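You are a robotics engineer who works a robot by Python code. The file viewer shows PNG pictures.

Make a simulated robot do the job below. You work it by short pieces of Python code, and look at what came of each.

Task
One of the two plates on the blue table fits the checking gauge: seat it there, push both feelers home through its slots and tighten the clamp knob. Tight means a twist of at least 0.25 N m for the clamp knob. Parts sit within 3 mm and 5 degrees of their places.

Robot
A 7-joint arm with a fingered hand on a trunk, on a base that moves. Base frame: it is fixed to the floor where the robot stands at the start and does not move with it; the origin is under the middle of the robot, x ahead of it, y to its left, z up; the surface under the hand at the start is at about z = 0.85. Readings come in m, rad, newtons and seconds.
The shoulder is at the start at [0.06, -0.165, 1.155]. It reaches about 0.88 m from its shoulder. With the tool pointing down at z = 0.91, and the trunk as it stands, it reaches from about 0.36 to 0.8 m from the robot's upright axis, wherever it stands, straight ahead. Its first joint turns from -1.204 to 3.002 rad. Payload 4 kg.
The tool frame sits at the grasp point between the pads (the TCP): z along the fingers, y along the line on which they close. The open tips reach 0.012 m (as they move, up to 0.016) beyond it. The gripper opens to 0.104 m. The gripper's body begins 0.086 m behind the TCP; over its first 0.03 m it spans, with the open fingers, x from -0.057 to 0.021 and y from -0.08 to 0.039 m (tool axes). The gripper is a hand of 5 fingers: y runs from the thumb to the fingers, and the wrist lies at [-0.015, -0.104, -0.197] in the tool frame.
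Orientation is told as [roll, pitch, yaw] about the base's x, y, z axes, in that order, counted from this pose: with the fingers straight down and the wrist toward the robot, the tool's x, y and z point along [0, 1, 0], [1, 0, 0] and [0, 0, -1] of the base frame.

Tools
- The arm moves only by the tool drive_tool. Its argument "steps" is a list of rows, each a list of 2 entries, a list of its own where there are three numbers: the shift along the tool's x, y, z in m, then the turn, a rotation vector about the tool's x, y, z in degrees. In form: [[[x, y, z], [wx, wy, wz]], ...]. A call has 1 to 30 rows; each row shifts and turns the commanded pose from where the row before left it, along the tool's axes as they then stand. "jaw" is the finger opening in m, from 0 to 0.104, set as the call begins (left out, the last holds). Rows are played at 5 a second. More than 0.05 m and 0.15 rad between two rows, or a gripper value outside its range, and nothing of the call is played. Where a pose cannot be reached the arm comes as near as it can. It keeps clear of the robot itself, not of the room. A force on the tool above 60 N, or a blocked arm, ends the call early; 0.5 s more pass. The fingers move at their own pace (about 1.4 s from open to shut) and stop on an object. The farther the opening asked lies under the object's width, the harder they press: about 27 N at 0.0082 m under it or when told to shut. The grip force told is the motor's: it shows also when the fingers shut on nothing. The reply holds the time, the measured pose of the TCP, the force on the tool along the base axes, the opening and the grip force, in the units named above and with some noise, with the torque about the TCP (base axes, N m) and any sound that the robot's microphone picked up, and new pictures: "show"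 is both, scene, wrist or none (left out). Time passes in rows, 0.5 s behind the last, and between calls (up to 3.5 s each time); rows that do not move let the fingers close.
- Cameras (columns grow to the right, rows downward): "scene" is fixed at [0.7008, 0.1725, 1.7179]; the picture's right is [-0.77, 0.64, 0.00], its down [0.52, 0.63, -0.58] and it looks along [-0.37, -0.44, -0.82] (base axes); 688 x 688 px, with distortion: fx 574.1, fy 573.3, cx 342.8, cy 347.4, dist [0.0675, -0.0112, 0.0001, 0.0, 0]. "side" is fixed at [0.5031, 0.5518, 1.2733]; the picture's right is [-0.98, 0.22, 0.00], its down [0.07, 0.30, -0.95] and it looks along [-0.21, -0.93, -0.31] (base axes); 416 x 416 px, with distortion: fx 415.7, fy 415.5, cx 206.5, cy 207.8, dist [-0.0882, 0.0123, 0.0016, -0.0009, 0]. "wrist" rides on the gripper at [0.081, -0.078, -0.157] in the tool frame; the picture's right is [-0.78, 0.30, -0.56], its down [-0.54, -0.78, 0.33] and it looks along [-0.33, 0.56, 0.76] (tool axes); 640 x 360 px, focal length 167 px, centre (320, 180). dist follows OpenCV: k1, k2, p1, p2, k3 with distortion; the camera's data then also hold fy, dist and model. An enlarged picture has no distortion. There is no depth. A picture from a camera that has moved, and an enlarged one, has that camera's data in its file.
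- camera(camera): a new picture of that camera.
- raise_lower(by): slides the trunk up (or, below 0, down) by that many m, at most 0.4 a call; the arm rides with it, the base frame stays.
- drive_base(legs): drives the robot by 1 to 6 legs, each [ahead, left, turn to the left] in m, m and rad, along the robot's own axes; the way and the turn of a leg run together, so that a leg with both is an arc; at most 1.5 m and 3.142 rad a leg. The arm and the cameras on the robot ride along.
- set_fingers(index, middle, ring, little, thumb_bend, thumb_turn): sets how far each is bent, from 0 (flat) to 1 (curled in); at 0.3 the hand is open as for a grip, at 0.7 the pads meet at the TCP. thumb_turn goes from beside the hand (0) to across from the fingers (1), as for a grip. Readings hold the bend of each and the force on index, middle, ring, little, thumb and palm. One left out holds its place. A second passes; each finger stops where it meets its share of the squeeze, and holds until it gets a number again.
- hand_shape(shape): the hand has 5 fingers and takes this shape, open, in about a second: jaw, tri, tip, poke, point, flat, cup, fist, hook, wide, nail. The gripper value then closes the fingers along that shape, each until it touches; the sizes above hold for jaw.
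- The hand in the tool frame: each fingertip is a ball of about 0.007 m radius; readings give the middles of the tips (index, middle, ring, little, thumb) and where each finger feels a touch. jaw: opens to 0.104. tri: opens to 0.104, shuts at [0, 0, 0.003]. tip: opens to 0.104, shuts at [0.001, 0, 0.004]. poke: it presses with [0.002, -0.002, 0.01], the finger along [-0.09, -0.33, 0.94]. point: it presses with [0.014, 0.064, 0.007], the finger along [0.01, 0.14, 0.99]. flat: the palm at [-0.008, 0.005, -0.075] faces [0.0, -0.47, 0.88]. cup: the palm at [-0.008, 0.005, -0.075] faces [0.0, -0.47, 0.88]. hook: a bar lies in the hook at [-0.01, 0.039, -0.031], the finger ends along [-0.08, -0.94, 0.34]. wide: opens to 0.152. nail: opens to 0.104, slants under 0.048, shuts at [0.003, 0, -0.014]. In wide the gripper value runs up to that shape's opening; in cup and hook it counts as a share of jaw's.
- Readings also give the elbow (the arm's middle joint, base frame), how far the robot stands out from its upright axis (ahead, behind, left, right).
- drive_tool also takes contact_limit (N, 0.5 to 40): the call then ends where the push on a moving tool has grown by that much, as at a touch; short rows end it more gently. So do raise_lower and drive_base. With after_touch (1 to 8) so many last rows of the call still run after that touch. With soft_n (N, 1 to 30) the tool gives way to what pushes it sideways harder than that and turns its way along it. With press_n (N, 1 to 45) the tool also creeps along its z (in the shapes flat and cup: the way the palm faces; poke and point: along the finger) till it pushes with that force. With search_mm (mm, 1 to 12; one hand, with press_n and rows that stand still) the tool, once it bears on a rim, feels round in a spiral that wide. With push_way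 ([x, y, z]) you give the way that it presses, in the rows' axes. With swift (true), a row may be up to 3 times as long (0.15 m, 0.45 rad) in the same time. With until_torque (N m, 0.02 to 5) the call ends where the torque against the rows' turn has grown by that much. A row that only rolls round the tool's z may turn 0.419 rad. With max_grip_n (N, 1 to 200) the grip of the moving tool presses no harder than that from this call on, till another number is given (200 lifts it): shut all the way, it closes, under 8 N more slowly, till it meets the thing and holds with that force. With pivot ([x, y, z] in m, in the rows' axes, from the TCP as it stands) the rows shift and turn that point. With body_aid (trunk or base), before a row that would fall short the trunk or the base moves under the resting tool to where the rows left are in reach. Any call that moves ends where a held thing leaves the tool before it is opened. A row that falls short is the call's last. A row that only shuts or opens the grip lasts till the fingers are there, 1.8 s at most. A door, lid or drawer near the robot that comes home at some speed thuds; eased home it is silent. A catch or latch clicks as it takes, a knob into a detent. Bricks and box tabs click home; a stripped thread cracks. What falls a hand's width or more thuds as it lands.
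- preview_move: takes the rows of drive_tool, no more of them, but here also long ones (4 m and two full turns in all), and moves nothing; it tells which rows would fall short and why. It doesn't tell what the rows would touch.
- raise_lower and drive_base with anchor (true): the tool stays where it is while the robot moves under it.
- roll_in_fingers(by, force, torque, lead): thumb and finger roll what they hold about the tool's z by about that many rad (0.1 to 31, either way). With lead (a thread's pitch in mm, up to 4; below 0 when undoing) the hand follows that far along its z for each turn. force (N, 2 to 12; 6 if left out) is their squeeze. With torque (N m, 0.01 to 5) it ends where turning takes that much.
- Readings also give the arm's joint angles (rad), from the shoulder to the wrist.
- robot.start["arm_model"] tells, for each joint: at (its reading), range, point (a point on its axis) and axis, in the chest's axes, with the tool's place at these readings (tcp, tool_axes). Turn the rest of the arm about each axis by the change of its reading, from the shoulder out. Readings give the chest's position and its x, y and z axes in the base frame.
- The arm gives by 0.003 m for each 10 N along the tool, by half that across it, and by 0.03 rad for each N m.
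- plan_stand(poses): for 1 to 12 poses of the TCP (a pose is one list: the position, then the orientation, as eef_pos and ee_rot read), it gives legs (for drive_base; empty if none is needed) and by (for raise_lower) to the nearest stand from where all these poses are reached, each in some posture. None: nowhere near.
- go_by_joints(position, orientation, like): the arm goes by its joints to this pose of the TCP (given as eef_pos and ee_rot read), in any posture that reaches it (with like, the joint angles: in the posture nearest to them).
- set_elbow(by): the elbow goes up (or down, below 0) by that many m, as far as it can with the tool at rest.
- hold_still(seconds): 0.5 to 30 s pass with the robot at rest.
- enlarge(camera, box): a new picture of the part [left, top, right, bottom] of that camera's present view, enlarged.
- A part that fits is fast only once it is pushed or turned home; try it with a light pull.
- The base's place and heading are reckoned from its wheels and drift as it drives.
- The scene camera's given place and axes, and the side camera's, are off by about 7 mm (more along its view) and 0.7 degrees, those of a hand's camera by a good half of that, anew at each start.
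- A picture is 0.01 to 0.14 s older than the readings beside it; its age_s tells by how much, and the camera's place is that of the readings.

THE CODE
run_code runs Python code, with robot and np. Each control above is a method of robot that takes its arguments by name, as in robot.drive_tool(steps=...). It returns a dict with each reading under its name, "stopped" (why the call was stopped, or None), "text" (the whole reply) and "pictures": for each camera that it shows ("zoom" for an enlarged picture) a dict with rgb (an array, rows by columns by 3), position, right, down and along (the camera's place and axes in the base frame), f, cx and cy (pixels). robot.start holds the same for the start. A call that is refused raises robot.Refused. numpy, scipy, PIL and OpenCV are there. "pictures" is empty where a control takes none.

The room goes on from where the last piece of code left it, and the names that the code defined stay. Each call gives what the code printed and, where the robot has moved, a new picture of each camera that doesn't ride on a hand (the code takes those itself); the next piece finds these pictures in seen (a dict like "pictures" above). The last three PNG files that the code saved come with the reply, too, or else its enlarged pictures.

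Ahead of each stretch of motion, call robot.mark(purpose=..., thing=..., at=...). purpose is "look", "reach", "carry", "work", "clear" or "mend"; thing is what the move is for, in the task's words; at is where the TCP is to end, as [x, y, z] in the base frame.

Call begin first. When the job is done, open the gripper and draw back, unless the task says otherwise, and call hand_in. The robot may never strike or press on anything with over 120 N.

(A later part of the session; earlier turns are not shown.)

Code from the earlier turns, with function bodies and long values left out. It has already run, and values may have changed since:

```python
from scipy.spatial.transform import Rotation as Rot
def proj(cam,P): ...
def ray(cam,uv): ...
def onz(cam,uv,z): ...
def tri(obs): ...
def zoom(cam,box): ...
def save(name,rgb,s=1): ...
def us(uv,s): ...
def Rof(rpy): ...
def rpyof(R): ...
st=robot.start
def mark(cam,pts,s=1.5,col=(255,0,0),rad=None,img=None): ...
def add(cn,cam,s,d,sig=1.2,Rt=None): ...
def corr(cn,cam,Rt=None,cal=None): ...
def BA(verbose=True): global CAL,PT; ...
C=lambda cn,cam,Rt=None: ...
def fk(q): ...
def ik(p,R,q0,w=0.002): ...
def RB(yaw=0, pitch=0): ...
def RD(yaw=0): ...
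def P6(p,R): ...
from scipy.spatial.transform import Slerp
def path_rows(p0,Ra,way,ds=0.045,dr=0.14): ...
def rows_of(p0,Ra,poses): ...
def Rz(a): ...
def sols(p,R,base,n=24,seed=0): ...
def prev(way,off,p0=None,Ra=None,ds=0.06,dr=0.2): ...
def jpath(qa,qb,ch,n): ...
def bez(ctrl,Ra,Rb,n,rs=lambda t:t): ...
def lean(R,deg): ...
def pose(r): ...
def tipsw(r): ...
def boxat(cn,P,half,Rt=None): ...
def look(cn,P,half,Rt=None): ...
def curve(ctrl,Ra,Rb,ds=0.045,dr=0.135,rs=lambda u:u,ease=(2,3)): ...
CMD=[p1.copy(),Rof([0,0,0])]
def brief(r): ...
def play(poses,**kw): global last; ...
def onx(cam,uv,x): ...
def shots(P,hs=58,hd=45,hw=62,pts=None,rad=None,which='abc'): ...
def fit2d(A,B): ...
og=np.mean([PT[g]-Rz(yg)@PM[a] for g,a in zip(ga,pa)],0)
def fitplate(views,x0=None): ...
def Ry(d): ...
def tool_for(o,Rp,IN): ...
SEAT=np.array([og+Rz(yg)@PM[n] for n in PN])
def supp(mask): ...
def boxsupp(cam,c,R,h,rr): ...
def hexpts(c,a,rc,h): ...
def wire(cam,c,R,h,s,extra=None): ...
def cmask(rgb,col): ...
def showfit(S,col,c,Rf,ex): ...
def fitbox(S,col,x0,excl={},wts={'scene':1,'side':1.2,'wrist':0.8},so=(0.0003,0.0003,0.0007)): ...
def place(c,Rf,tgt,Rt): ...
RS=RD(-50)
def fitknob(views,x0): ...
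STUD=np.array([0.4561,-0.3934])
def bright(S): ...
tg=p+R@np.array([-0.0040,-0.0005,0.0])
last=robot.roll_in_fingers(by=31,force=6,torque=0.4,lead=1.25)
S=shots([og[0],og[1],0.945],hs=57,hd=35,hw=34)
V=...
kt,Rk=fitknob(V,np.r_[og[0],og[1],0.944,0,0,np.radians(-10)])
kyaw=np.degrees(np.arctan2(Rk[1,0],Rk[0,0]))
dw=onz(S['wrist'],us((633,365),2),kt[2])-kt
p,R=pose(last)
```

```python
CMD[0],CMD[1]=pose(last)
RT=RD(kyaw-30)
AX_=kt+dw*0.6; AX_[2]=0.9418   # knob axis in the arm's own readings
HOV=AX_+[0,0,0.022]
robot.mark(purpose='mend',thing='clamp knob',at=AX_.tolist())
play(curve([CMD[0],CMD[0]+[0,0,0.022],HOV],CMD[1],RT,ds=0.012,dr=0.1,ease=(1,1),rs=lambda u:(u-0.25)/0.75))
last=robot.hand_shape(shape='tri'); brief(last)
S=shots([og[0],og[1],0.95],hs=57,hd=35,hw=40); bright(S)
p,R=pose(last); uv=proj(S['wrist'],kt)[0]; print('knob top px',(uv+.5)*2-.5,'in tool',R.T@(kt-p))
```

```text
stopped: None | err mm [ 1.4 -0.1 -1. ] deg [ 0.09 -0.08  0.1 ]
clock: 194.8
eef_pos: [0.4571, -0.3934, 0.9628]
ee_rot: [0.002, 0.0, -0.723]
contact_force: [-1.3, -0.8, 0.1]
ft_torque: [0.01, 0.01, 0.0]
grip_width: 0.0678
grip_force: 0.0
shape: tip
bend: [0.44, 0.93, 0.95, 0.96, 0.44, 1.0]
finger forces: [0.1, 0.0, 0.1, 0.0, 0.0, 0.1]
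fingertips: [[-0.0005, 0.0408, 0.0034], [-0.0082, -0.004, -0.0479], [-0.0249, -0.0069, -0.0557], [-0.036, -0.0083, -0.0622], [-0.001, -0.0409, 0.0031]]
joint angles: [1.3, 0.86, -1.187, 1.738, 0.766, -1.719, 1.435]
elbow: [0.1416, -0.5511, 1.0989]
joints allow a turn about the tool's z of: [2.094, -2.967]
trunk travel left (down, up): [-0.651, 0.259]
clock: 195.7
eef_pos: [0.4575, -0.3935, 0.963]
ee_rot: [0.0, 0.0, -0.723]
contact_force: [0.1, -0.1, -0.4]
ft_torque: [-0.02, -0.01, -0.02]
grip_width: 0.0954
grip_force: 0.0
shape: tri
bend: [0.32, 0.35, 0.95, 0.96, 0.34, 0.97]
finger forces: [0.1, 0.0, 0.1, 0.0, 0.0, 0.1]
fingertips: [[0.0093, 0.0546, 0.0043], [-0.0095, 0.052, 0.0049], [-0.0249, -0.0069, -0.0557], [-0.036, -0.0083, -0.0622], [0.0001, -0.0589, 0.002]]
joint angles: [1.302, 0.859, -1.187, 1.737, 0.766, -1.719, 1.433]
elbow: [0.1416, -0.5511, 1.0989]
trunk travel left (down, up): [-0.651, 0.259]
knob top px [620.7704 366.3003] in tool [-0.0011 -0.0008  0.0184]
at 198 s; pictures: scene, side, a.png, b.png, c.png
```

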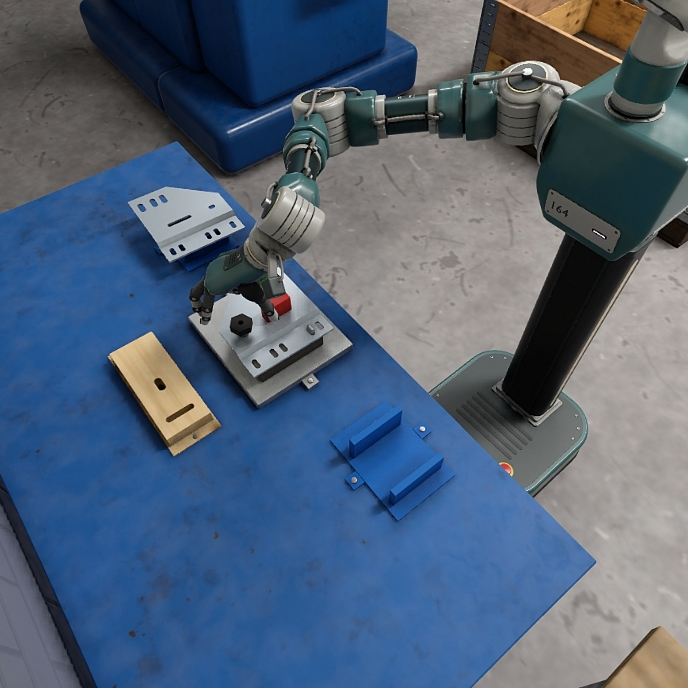

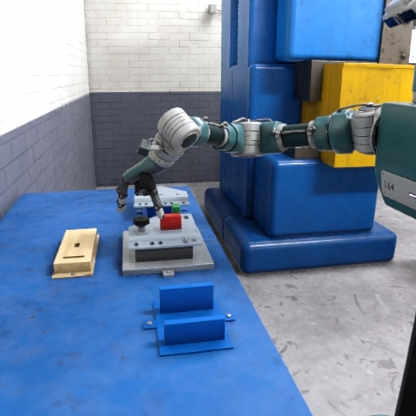

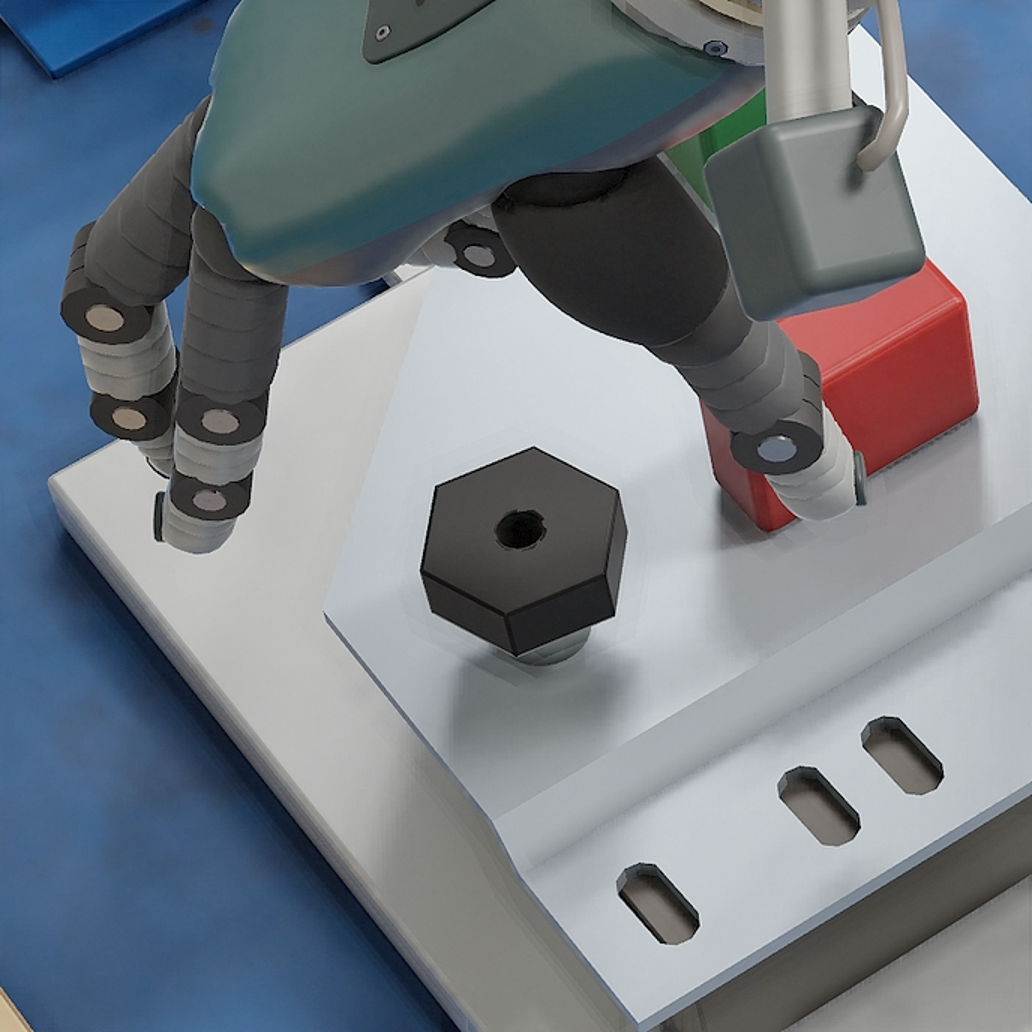

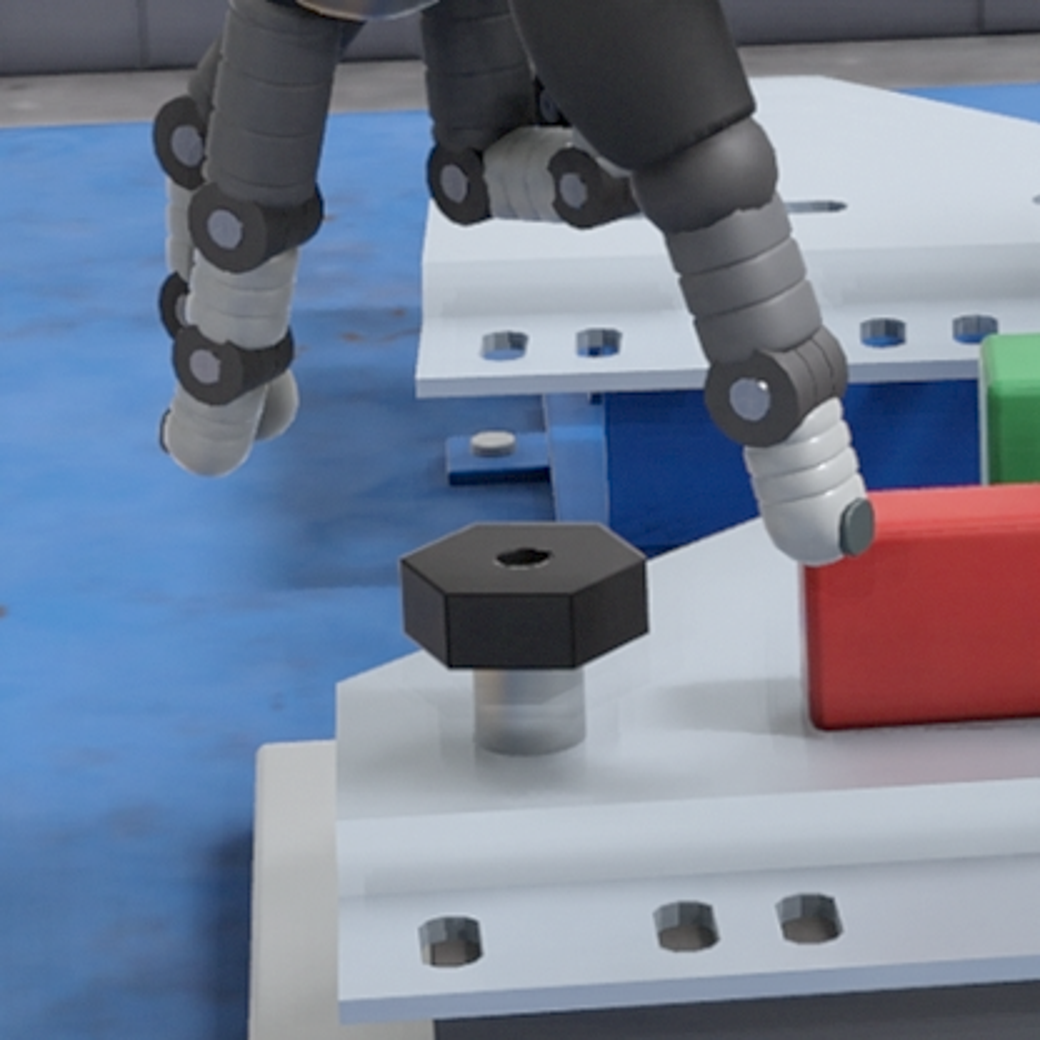

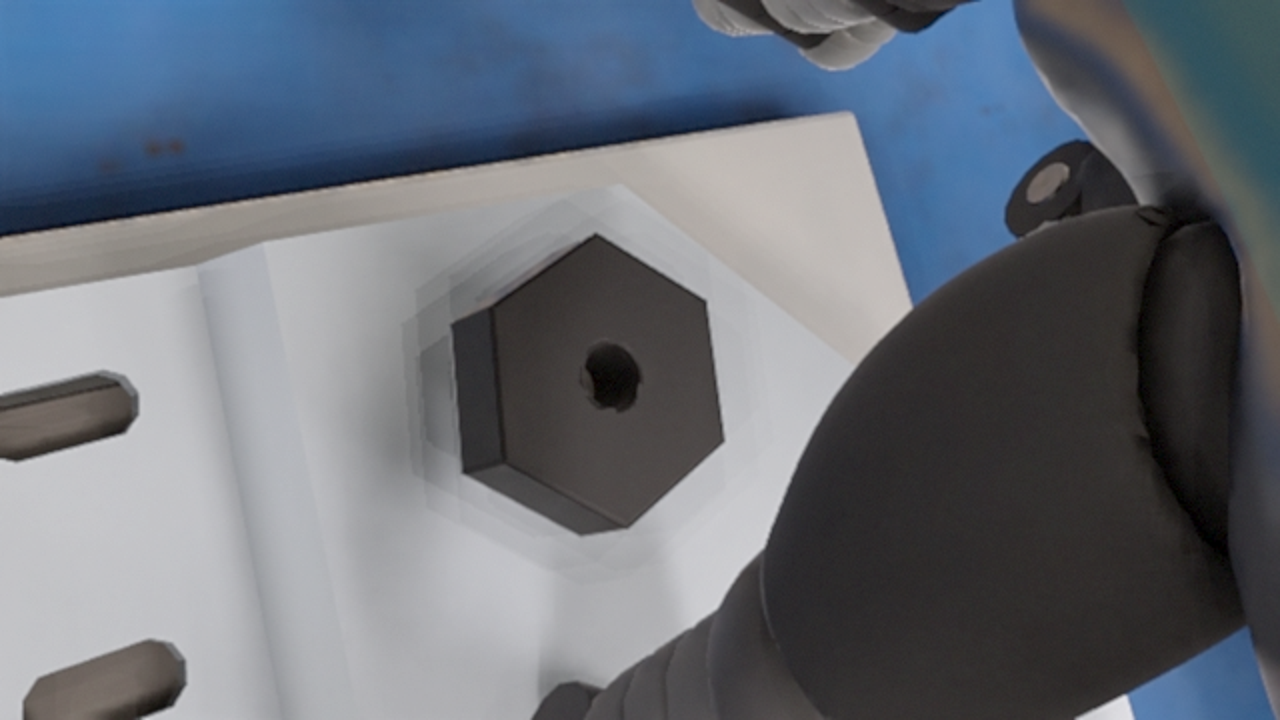

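```python
p,R=pose(last)
d=R@np.array([-0.001,-0.0015,0]); GK=CMD[0]+d+[0,0,-0.0212]
robot.mark(purpose='work',thing='clamp knob',at=(p+d+[0,0,-0.0212]).tolist())
play(curve([CMD[0],CMD[0]+d+[0,0,-0.004],GK],CMD[1],RT,ds=0.006,ease=(1,1)),jaw=0.048)
play([(GK,RT)],jaw=0.022); print(last.get('touch'))
rows=[[[0,0,0],[0,0,2.0]] for i in range(28)]
y0=last['ee_rot'][2]
last=robot.drive_tool(steps=rows,until_torque=0.42); print(last['text']); print('turned deg',np.degrees(y0-last['ee_rot'][2]))
S=shots([og[0],og[1],0.945],hs=57,hd=35,hw=40); bright(S)
```

```text
stopped: None | err mm [ 2.7 -0.6 -0.8] deg [ 0.09 -0.08  0.1 ]
clock: 200.5
eef_pos: [0.4566, -0.3936, 0.9418]
ee_rot: [0.002, 0.0, -0.723]
contact_force: [0.2, -0.6, -0.3]
ft_torque: [0.01, 0.04, 0.02]
grip_width: 0.0476
grip_force: 0.2
shape: tri
bend: [0.52, 0.52, 0.95, 0.96, 0.52, 1.0]
finger forces: [0.0, 0.0, 0.0, 0.0, 0.0, 0.0]
fingertips: [[0.0096, 0.0305, 0.0042], [-0.0088, 0.0301, 0.0048], [-0.0249, -0.0073, -0.0554], [-0.0368, -0.0071, -0.0614], [-0.0001, -0.0303, 0.0028]]
joint angles: [1.26, 0.866, -1.197, 1.745, 0.74, -1.688, 1.454]
elbow: [0.1385, -0.5528, 1.0917]
joints allow a turn about the tool's z of: [2.094, -3.142]
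trunk travel left (down, up): [-0.651, 0.259]
stopped: None | err mm [ 1.4  0.7 -1.3] deg [ 0.13 -0.11  0.28]
clock: 201.6
eef_pos: [0.4553, -0.3923, 0.9413]
ee_rot: [0.003, 0.0, -0.72]
contact_force: [0.4, 2.2, -0.3]
mean force: [-0.04, 0.83, 0.15]
ft_torque: [0.02, 0.02, 0.05]
grip_width: 0.0308
grip_force: 27.1
shape: tri
bend: [0.58, 0.59, 0.98, 0.99, 0.58, 1.0]
finger forces: [10.0, 10.7, 0.0, 0.1, 22.7, 0.1]
fingertips: [[0.0086, 0.0231, 0.0038], [-0.0087, 0.022, 0.0026], [-0.0248, -0.0065, -0.0602], [-0.0356, -0.0082, -0.0657], [-0.0007, -0.023, 0.0027]]
touch: [[0.0054, 0.0192, 0.0035], [-0.0096, 0.018, 0.0027], -, -, [-0.0009, -0.0192, 0.0029]]
joint angles: [1.26, 0.866, -1.197, 1.745, 0.74, -1.688, 1.456]
elbow: [0.1385, -0.5528, 1.0917]
joints allow a turn about the tool's z of: [2.094, -3.142]
trunk travel left (down, up): [-0.651, 0.259]
[[0.0054, 0.0192, 0.0035], [-0.0096, 0.018, 0.0027], None, None, [-0.0009, -0.0192, 0.0029]]
clock: 212.3
eef_pos: [0.4532, -0.3922, 0.9415]
ee_rot: [-0.005, 0.001, -1.685]
contact_force: [-6.2, 4.1, -0.1]
ft_torque: [-0.04, -0.03, 0.39]
grip_width: 0.0282
grip_force: 19.1
shape: tri
bend: [0.59, 0.61, 1.0, 1.0, 0.58, 1.0]
finger forces: [9.8, 5.5, 0.1, 0.1, 20.5, 0.1]
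fingertips: [[0.0083, 0.0221, 0.0047], [-0.0094, 0.0197, 0.0029], [-0.0251, -0.0052, -0.0651], [-0.0367, -0.0067, -0.0702], [-0.0026, -0.0227, 0.0026]]
touch: [[0.007, 0.0189, 0.0048], [-0.0078, 0.0163, 0.0031], -, -, [-0.0007, -0.0189, 0.0028]]
joint angles: [1.569, 0.614, -1.597, 1.351, 1.122, -2.021, 2.321]
elbow: [0.1983, -0.4853, 1.1461]
joints allow a turn about the tool's z of: [1.047, -4.189]
trunk travel left (down, up): [-0.651, 0.259]
robot x, y, heading: [-0.1502, -0.1392, 0.002]
stands out: [0.657, 0.24, 0.24, 0.415]
chest position: [-0.1478, -0.1427, 1.1503]
chest axes: [[1.0, 0.0008, -0.0021], [-0.0008, 1.0, 0.0018], [0.0021, -0.0018, 1.0]]
turned deg 55.29042723012444
at 213 s; pictures: scene, side, a.png, b.png, c.png
```

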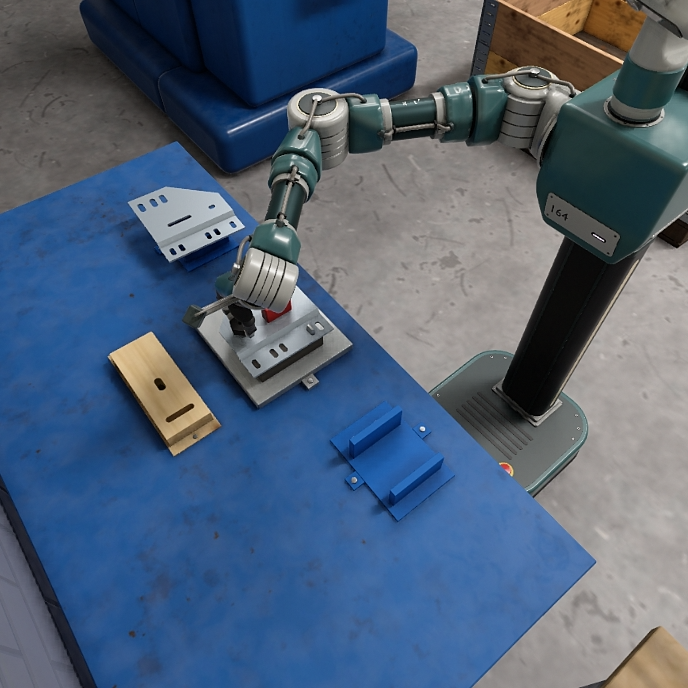

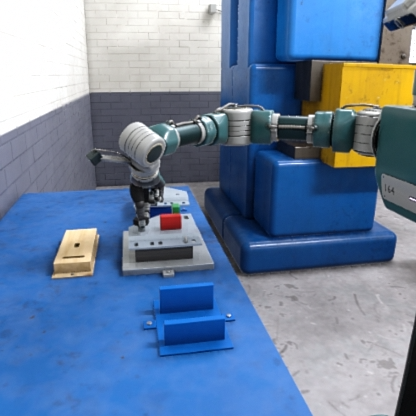

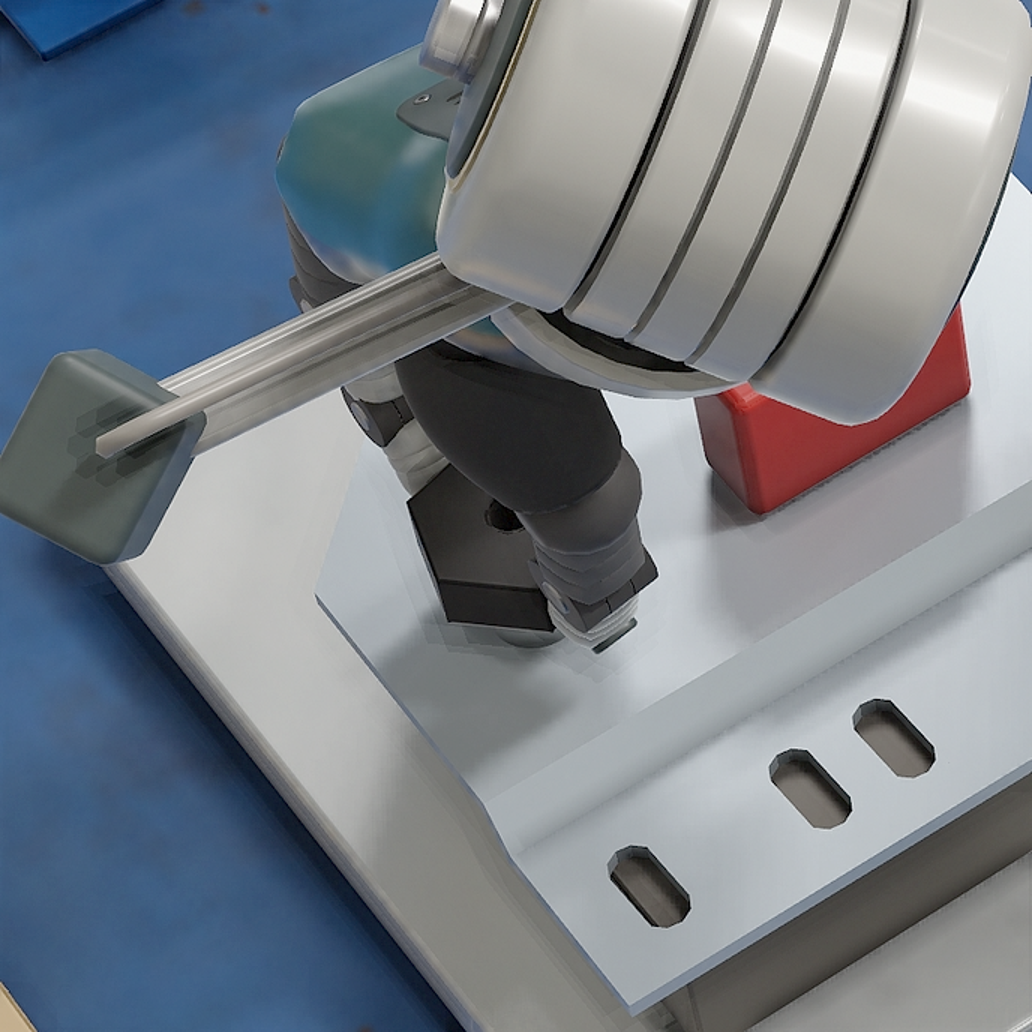

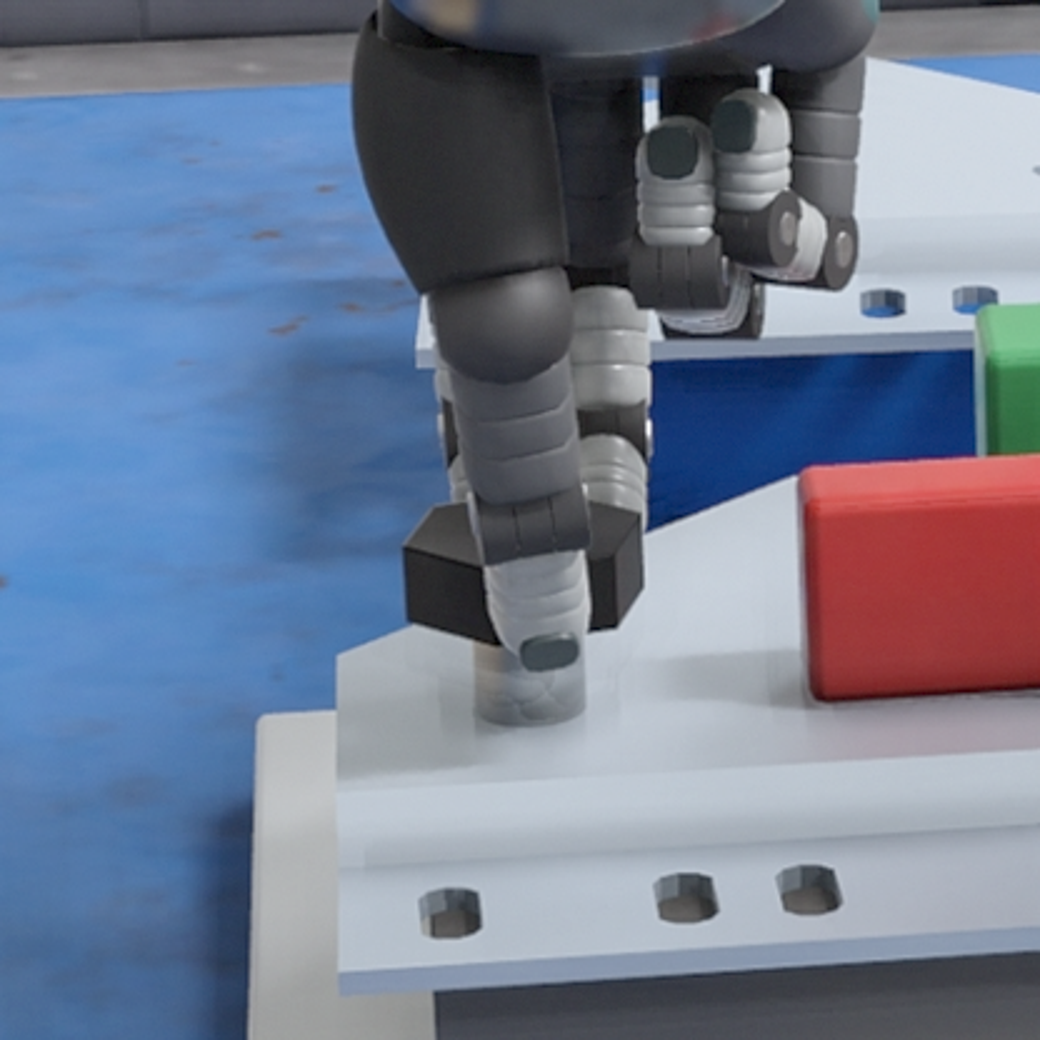

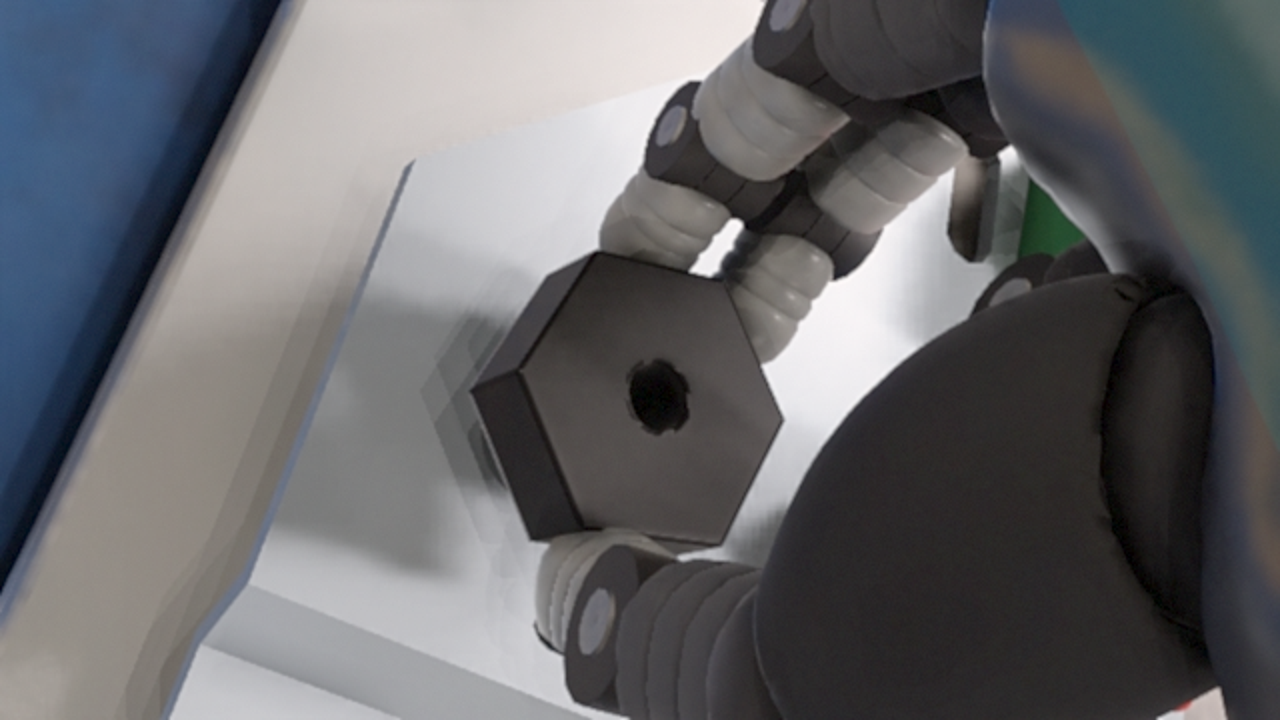

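```python
last=robot.hold_still(seconds=1.0); brief(last); print(last.get('touch'))
p,R=pose(last); F=np.array(last['mean force']); T=np.array(last['ft_torque'])
tq=(T+np.cross(p-np.r_[0.4557,-0.3932,p[2]],F))[2]; print('torque about stud',tq)
if tq>0.31:
    CMD[0],CMD[1]=p,R
    END=np.array([0.42,-0.43,1.08]); Rm=RD(-90)
    ps=[(p,R)]*2+[(p+[0.001,0,0.004],R),(p+[0.002,0,0.014],Slerp([0,1],Rot.from_matrix([R,Rm]))(0.4).as_matrix()),(p+[0.002,0,0.030],Rm)]
    ps+=curve([ps[-1][0],ps[-1][0]+[0,0,0.06],END],Rm,RD(-35),ds=0.03,dr=0.12,ease=(1,2))
    pv=robot.preview_move(steps=rows_of(CMD[0],CMD[1],ps))['text']; print(pv)
    if pv.startswith('every'):
        robot.mark(purpose='clear',thing='clamp knob',at=END.tolist())
        play(ps,jaw=0.056)
        S=shots([0.40,-0.405,0.925],hs=66,hd=42,hw=62,pts=SEAT)
```

```text
clock: 213.8
eef_pos: [0.4527, -0.3922, 0.9415]
ee_rot: [-0.007, -0.001, -1.691]
contact_force: [-8.2, 5.0, -0.7]
mean force: [-7.43, 4.71, -0.14]
ft_torque: [-0.02, 0.03, 0.28]
grip_width: 0.0283
grip_force: 19.4
shape: tri
bend: [0.59, 0.61, 1.0, 1.0, 0.58, 1.0]
finger forces: [10.0, 5.3, 0.0, 0.0, 20.4, 0.0]
fingertips: [[0.0083, 0.0221, 0.0047], [-0.0094, 0.0197, 0.0029], [-0.0251, -0.0052, -0.0651], [-0.0367, -0.0067, -0.0702], [-0.0004, -0.0223, 0.0032]]
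touch: [[0.0067, 0.0184, 0.0044], [-0.0063, 0.0161, 0.0029], -, -, [0.0009, -0.019, 0.0037]]
joint angles: [1.569, 0.613, -1.597, 1.347, 1.122, -2.025, 2.325]
elbow: [0.1983, -0.4853, 1.1461]
trunk travel left (down, up): [-0.645, 0.265]
[[0.0067, 0.0184, 0.0044], [-0.0063, 0.0161, 0.0029], None, None, [0.0009, -0.019, 0.0037]]
torque about stud 0.27330000000000004
at 214 s; pictures: scene, side
```

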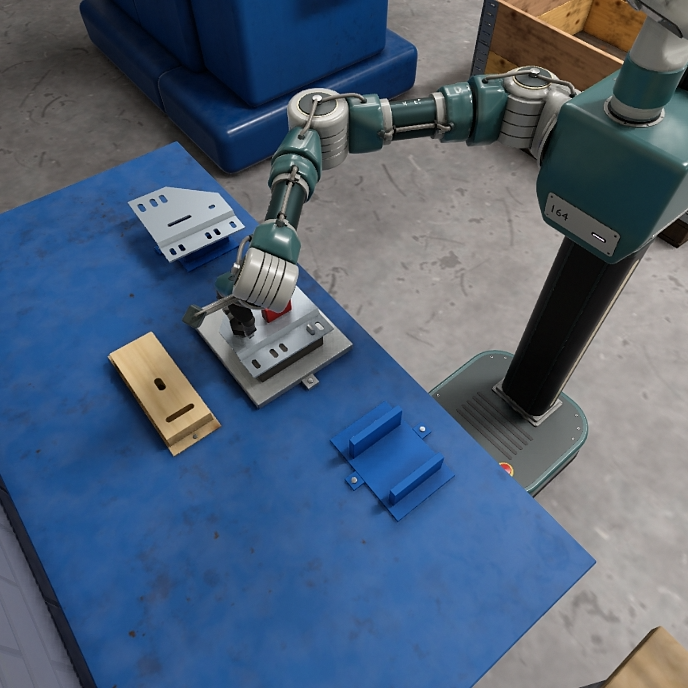

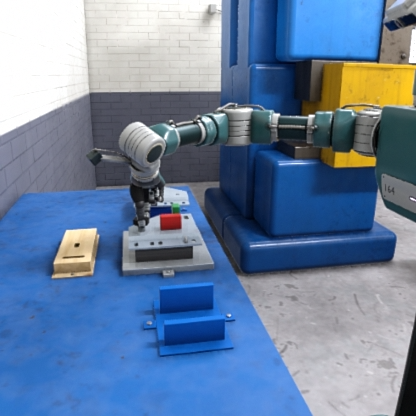

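```python
S0=S; S=shots([og[0],og[1],0.945],hs=57,hd=35,hw=40); bright(S)
def crop(c,P,h):
    u,v=proj(c,P)[0].astype(int); return np.clip((c['rgb'][v-h:v+h,u-h:u+h]/255.)**0.55*255,0,255).astype(np.uint8)
save('a.png',np.hstack([crop(S0['scene'],kt-[0,0,0.006],90),crop(S['scene'],kt-[0,0,0.006],90)]),4)
save('b.png',np.hstack([crop(S0['side'],kt-[0,0,0.012],60),crop(S['side'],kt-[0,0,0.012],60)]),6)
```

```text
at 214 s; pictures: c.png, a.png, b.png
```

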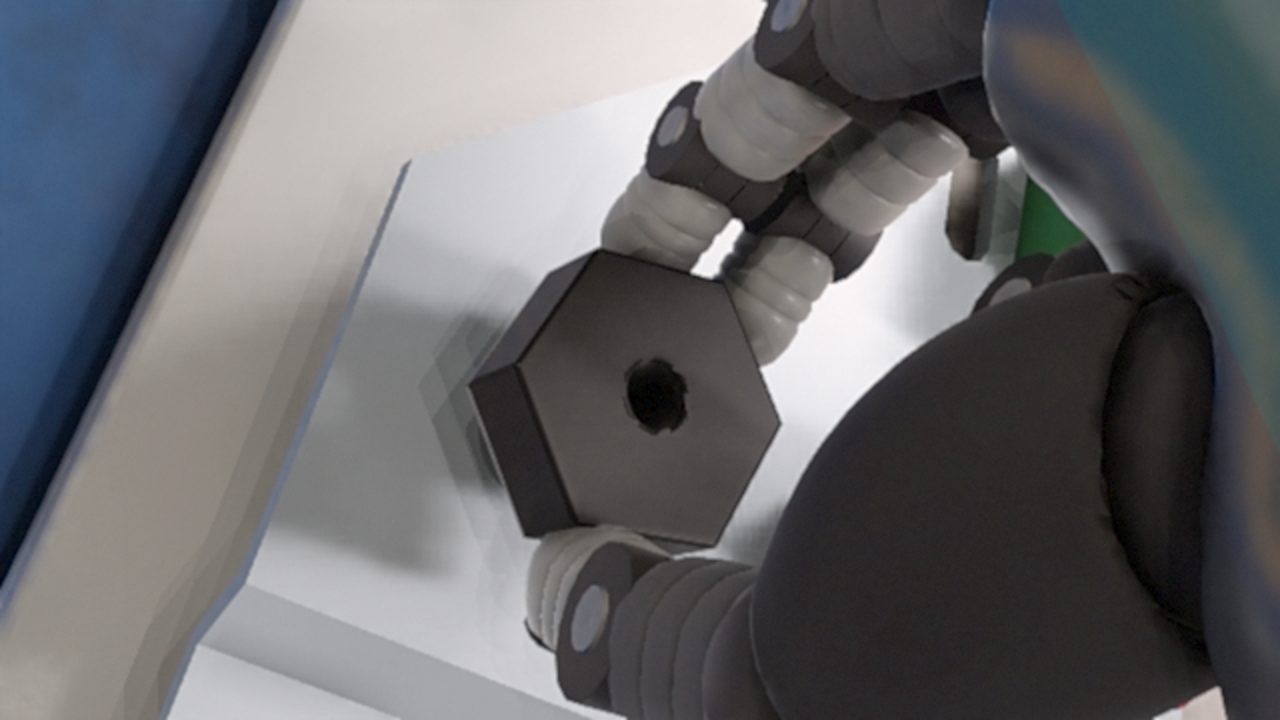

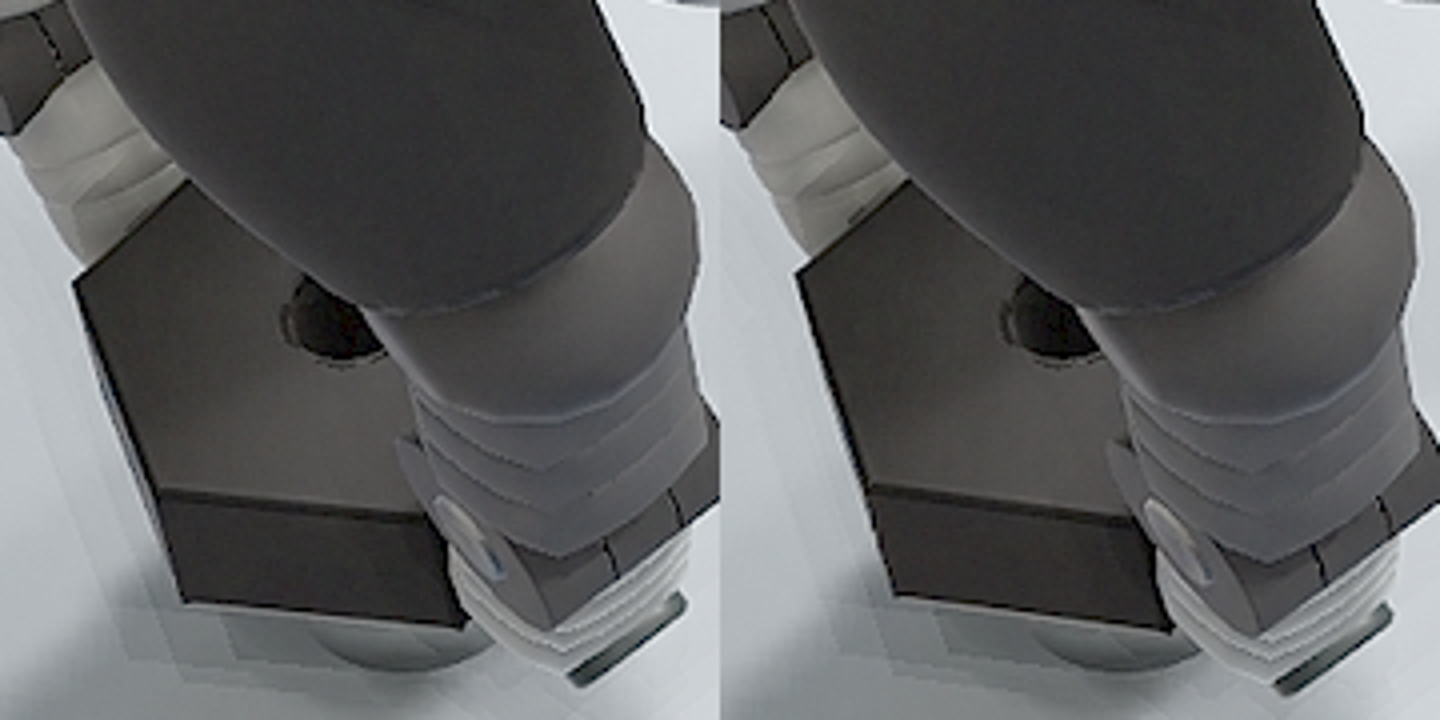

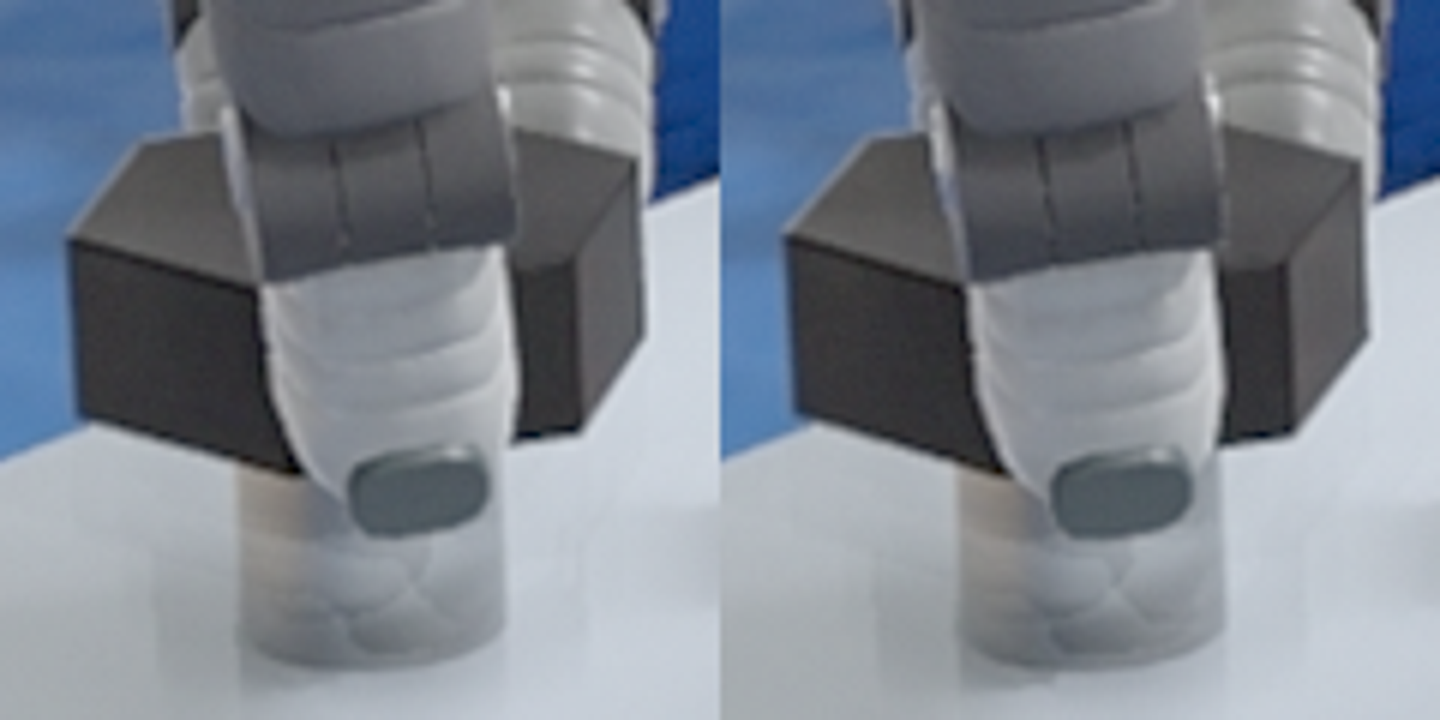

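```python
p,R=pose(last)
kw,Rw=fitknob([(S['wrist'],2,{'t0':(598,249),'t1':(518,363),'t2':(577,524),'t3':(716,545),'t4':(780,423),'t5':(724,282),'b1':(469,385),'b2':(525,536),'c':(657,395)},0)],np.r_[og[0],og[1],0.944,0,0,np.radians(-48)])
ky1=np.degrees(np.arctan2(Rw[1,0],Rw[0,0])); print('knob corner yaw',ky1,'in tool',R.T@(kw-p))
AXS=np.array([0.4556,-0.3930,0.9415]); YW=ky1-30+15; RT2=RD(YW)
# the loaded hand stands about 2 mm off its commanded pose, along the side force
CMD[0]=p-np.array([-7.43,4.71,0])*0.00015; CMD[1]=Rot.from_rotvec([0,0,-0.008]).as_matrix()@R
ps=[(CMD[0].copy(),CMD[1])]*2+curve([CMD[0],AXS],CMD[1],RT2,ds=0.003,dr=0.13,ease=(1,1))
pv=robot.preview_move(steps=rows_of(CMD[0],CMD[1],ps+[(AXS,RD(YW-44))]))['text']; print(YW,pv)
robot.mark(purpose='work',thing='clamp knob',at=AXS.tolist())
play(ps,jaw=0.050)
S=shots([og[0],og[1],0.945],hs=57,hd=35,hw=40); bright(S)
p,R=pose(last); print('model px',(proj(S['wrist'],kt)[0]+.5)*2-.5,'in tool',R.T@(kt-p))
```

```text
rms 0.9513748599133867 top [ 0.4534 -0.3903  0.946 ] tilt,yaw [  0.5628  -0.8216 -49.3613] woff [0. 0. 0.] hub bottom [ 0.4538 -0.39    0.916 ]
knob corner yaw -49.362224251741004 in tool [ 0.0004 -0.002  -0.0045]
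-64.362224251741 every row is in reach
fingertips at the last pose, as now bent (base frame): [[0.458, -0.417, 0.938], [0.443, -0.409, 0.939], [0.435, -0.381, 1.007], [0.424, -0.376, 1.013], [0.465, -0.372, 0.939]]
stopped: None | err mm [ 0.9 -0.9  0.5] deg [-0.   -0.13 -0.04]
clock: 218.5
eef_pos: [0.4565, -0.3939, 0.942]
ee_rot: [0.002, -0.001, -1.124]
contact_force: [-0.1, -0.9, 0.8]
ft_torque: [-0.01, -0.01, 0.0]
grip_width: 0.0495
grip_force: 0.1
shape: tri
bend: [0.51, 0.51, 0.95, 0.97, 0.51, 1.0]
finger forces: [0.0, 0.0, 0.0, 0.0, 0.0, 0.1]
fingertips: [[0.0091, 0.0324, 0.0042], [-0.0082, 0.0317, 0.0036], [-0.0246, -0.0068, -0.0559], [-0.0366, -0.0079, -0.0626], [0.0008, -0.0327, 0.0033]]
joint angles: [1.553, 0.764, -1.672, 1.606, 0.953, -1.71, 1.96]
elbow: [0.1697, -0.5251, 1.1778]
joints allow a turn about the tool's z of: [1.745, -3.665]
trunk travel left (down, up): [-0.645, 0.265]
model px [639.8628 359.0124] in tool [-0.0002 -0.0002 -0.0026]
at 218 s; pictures: scene, side, a.png, b.png, c.png
```

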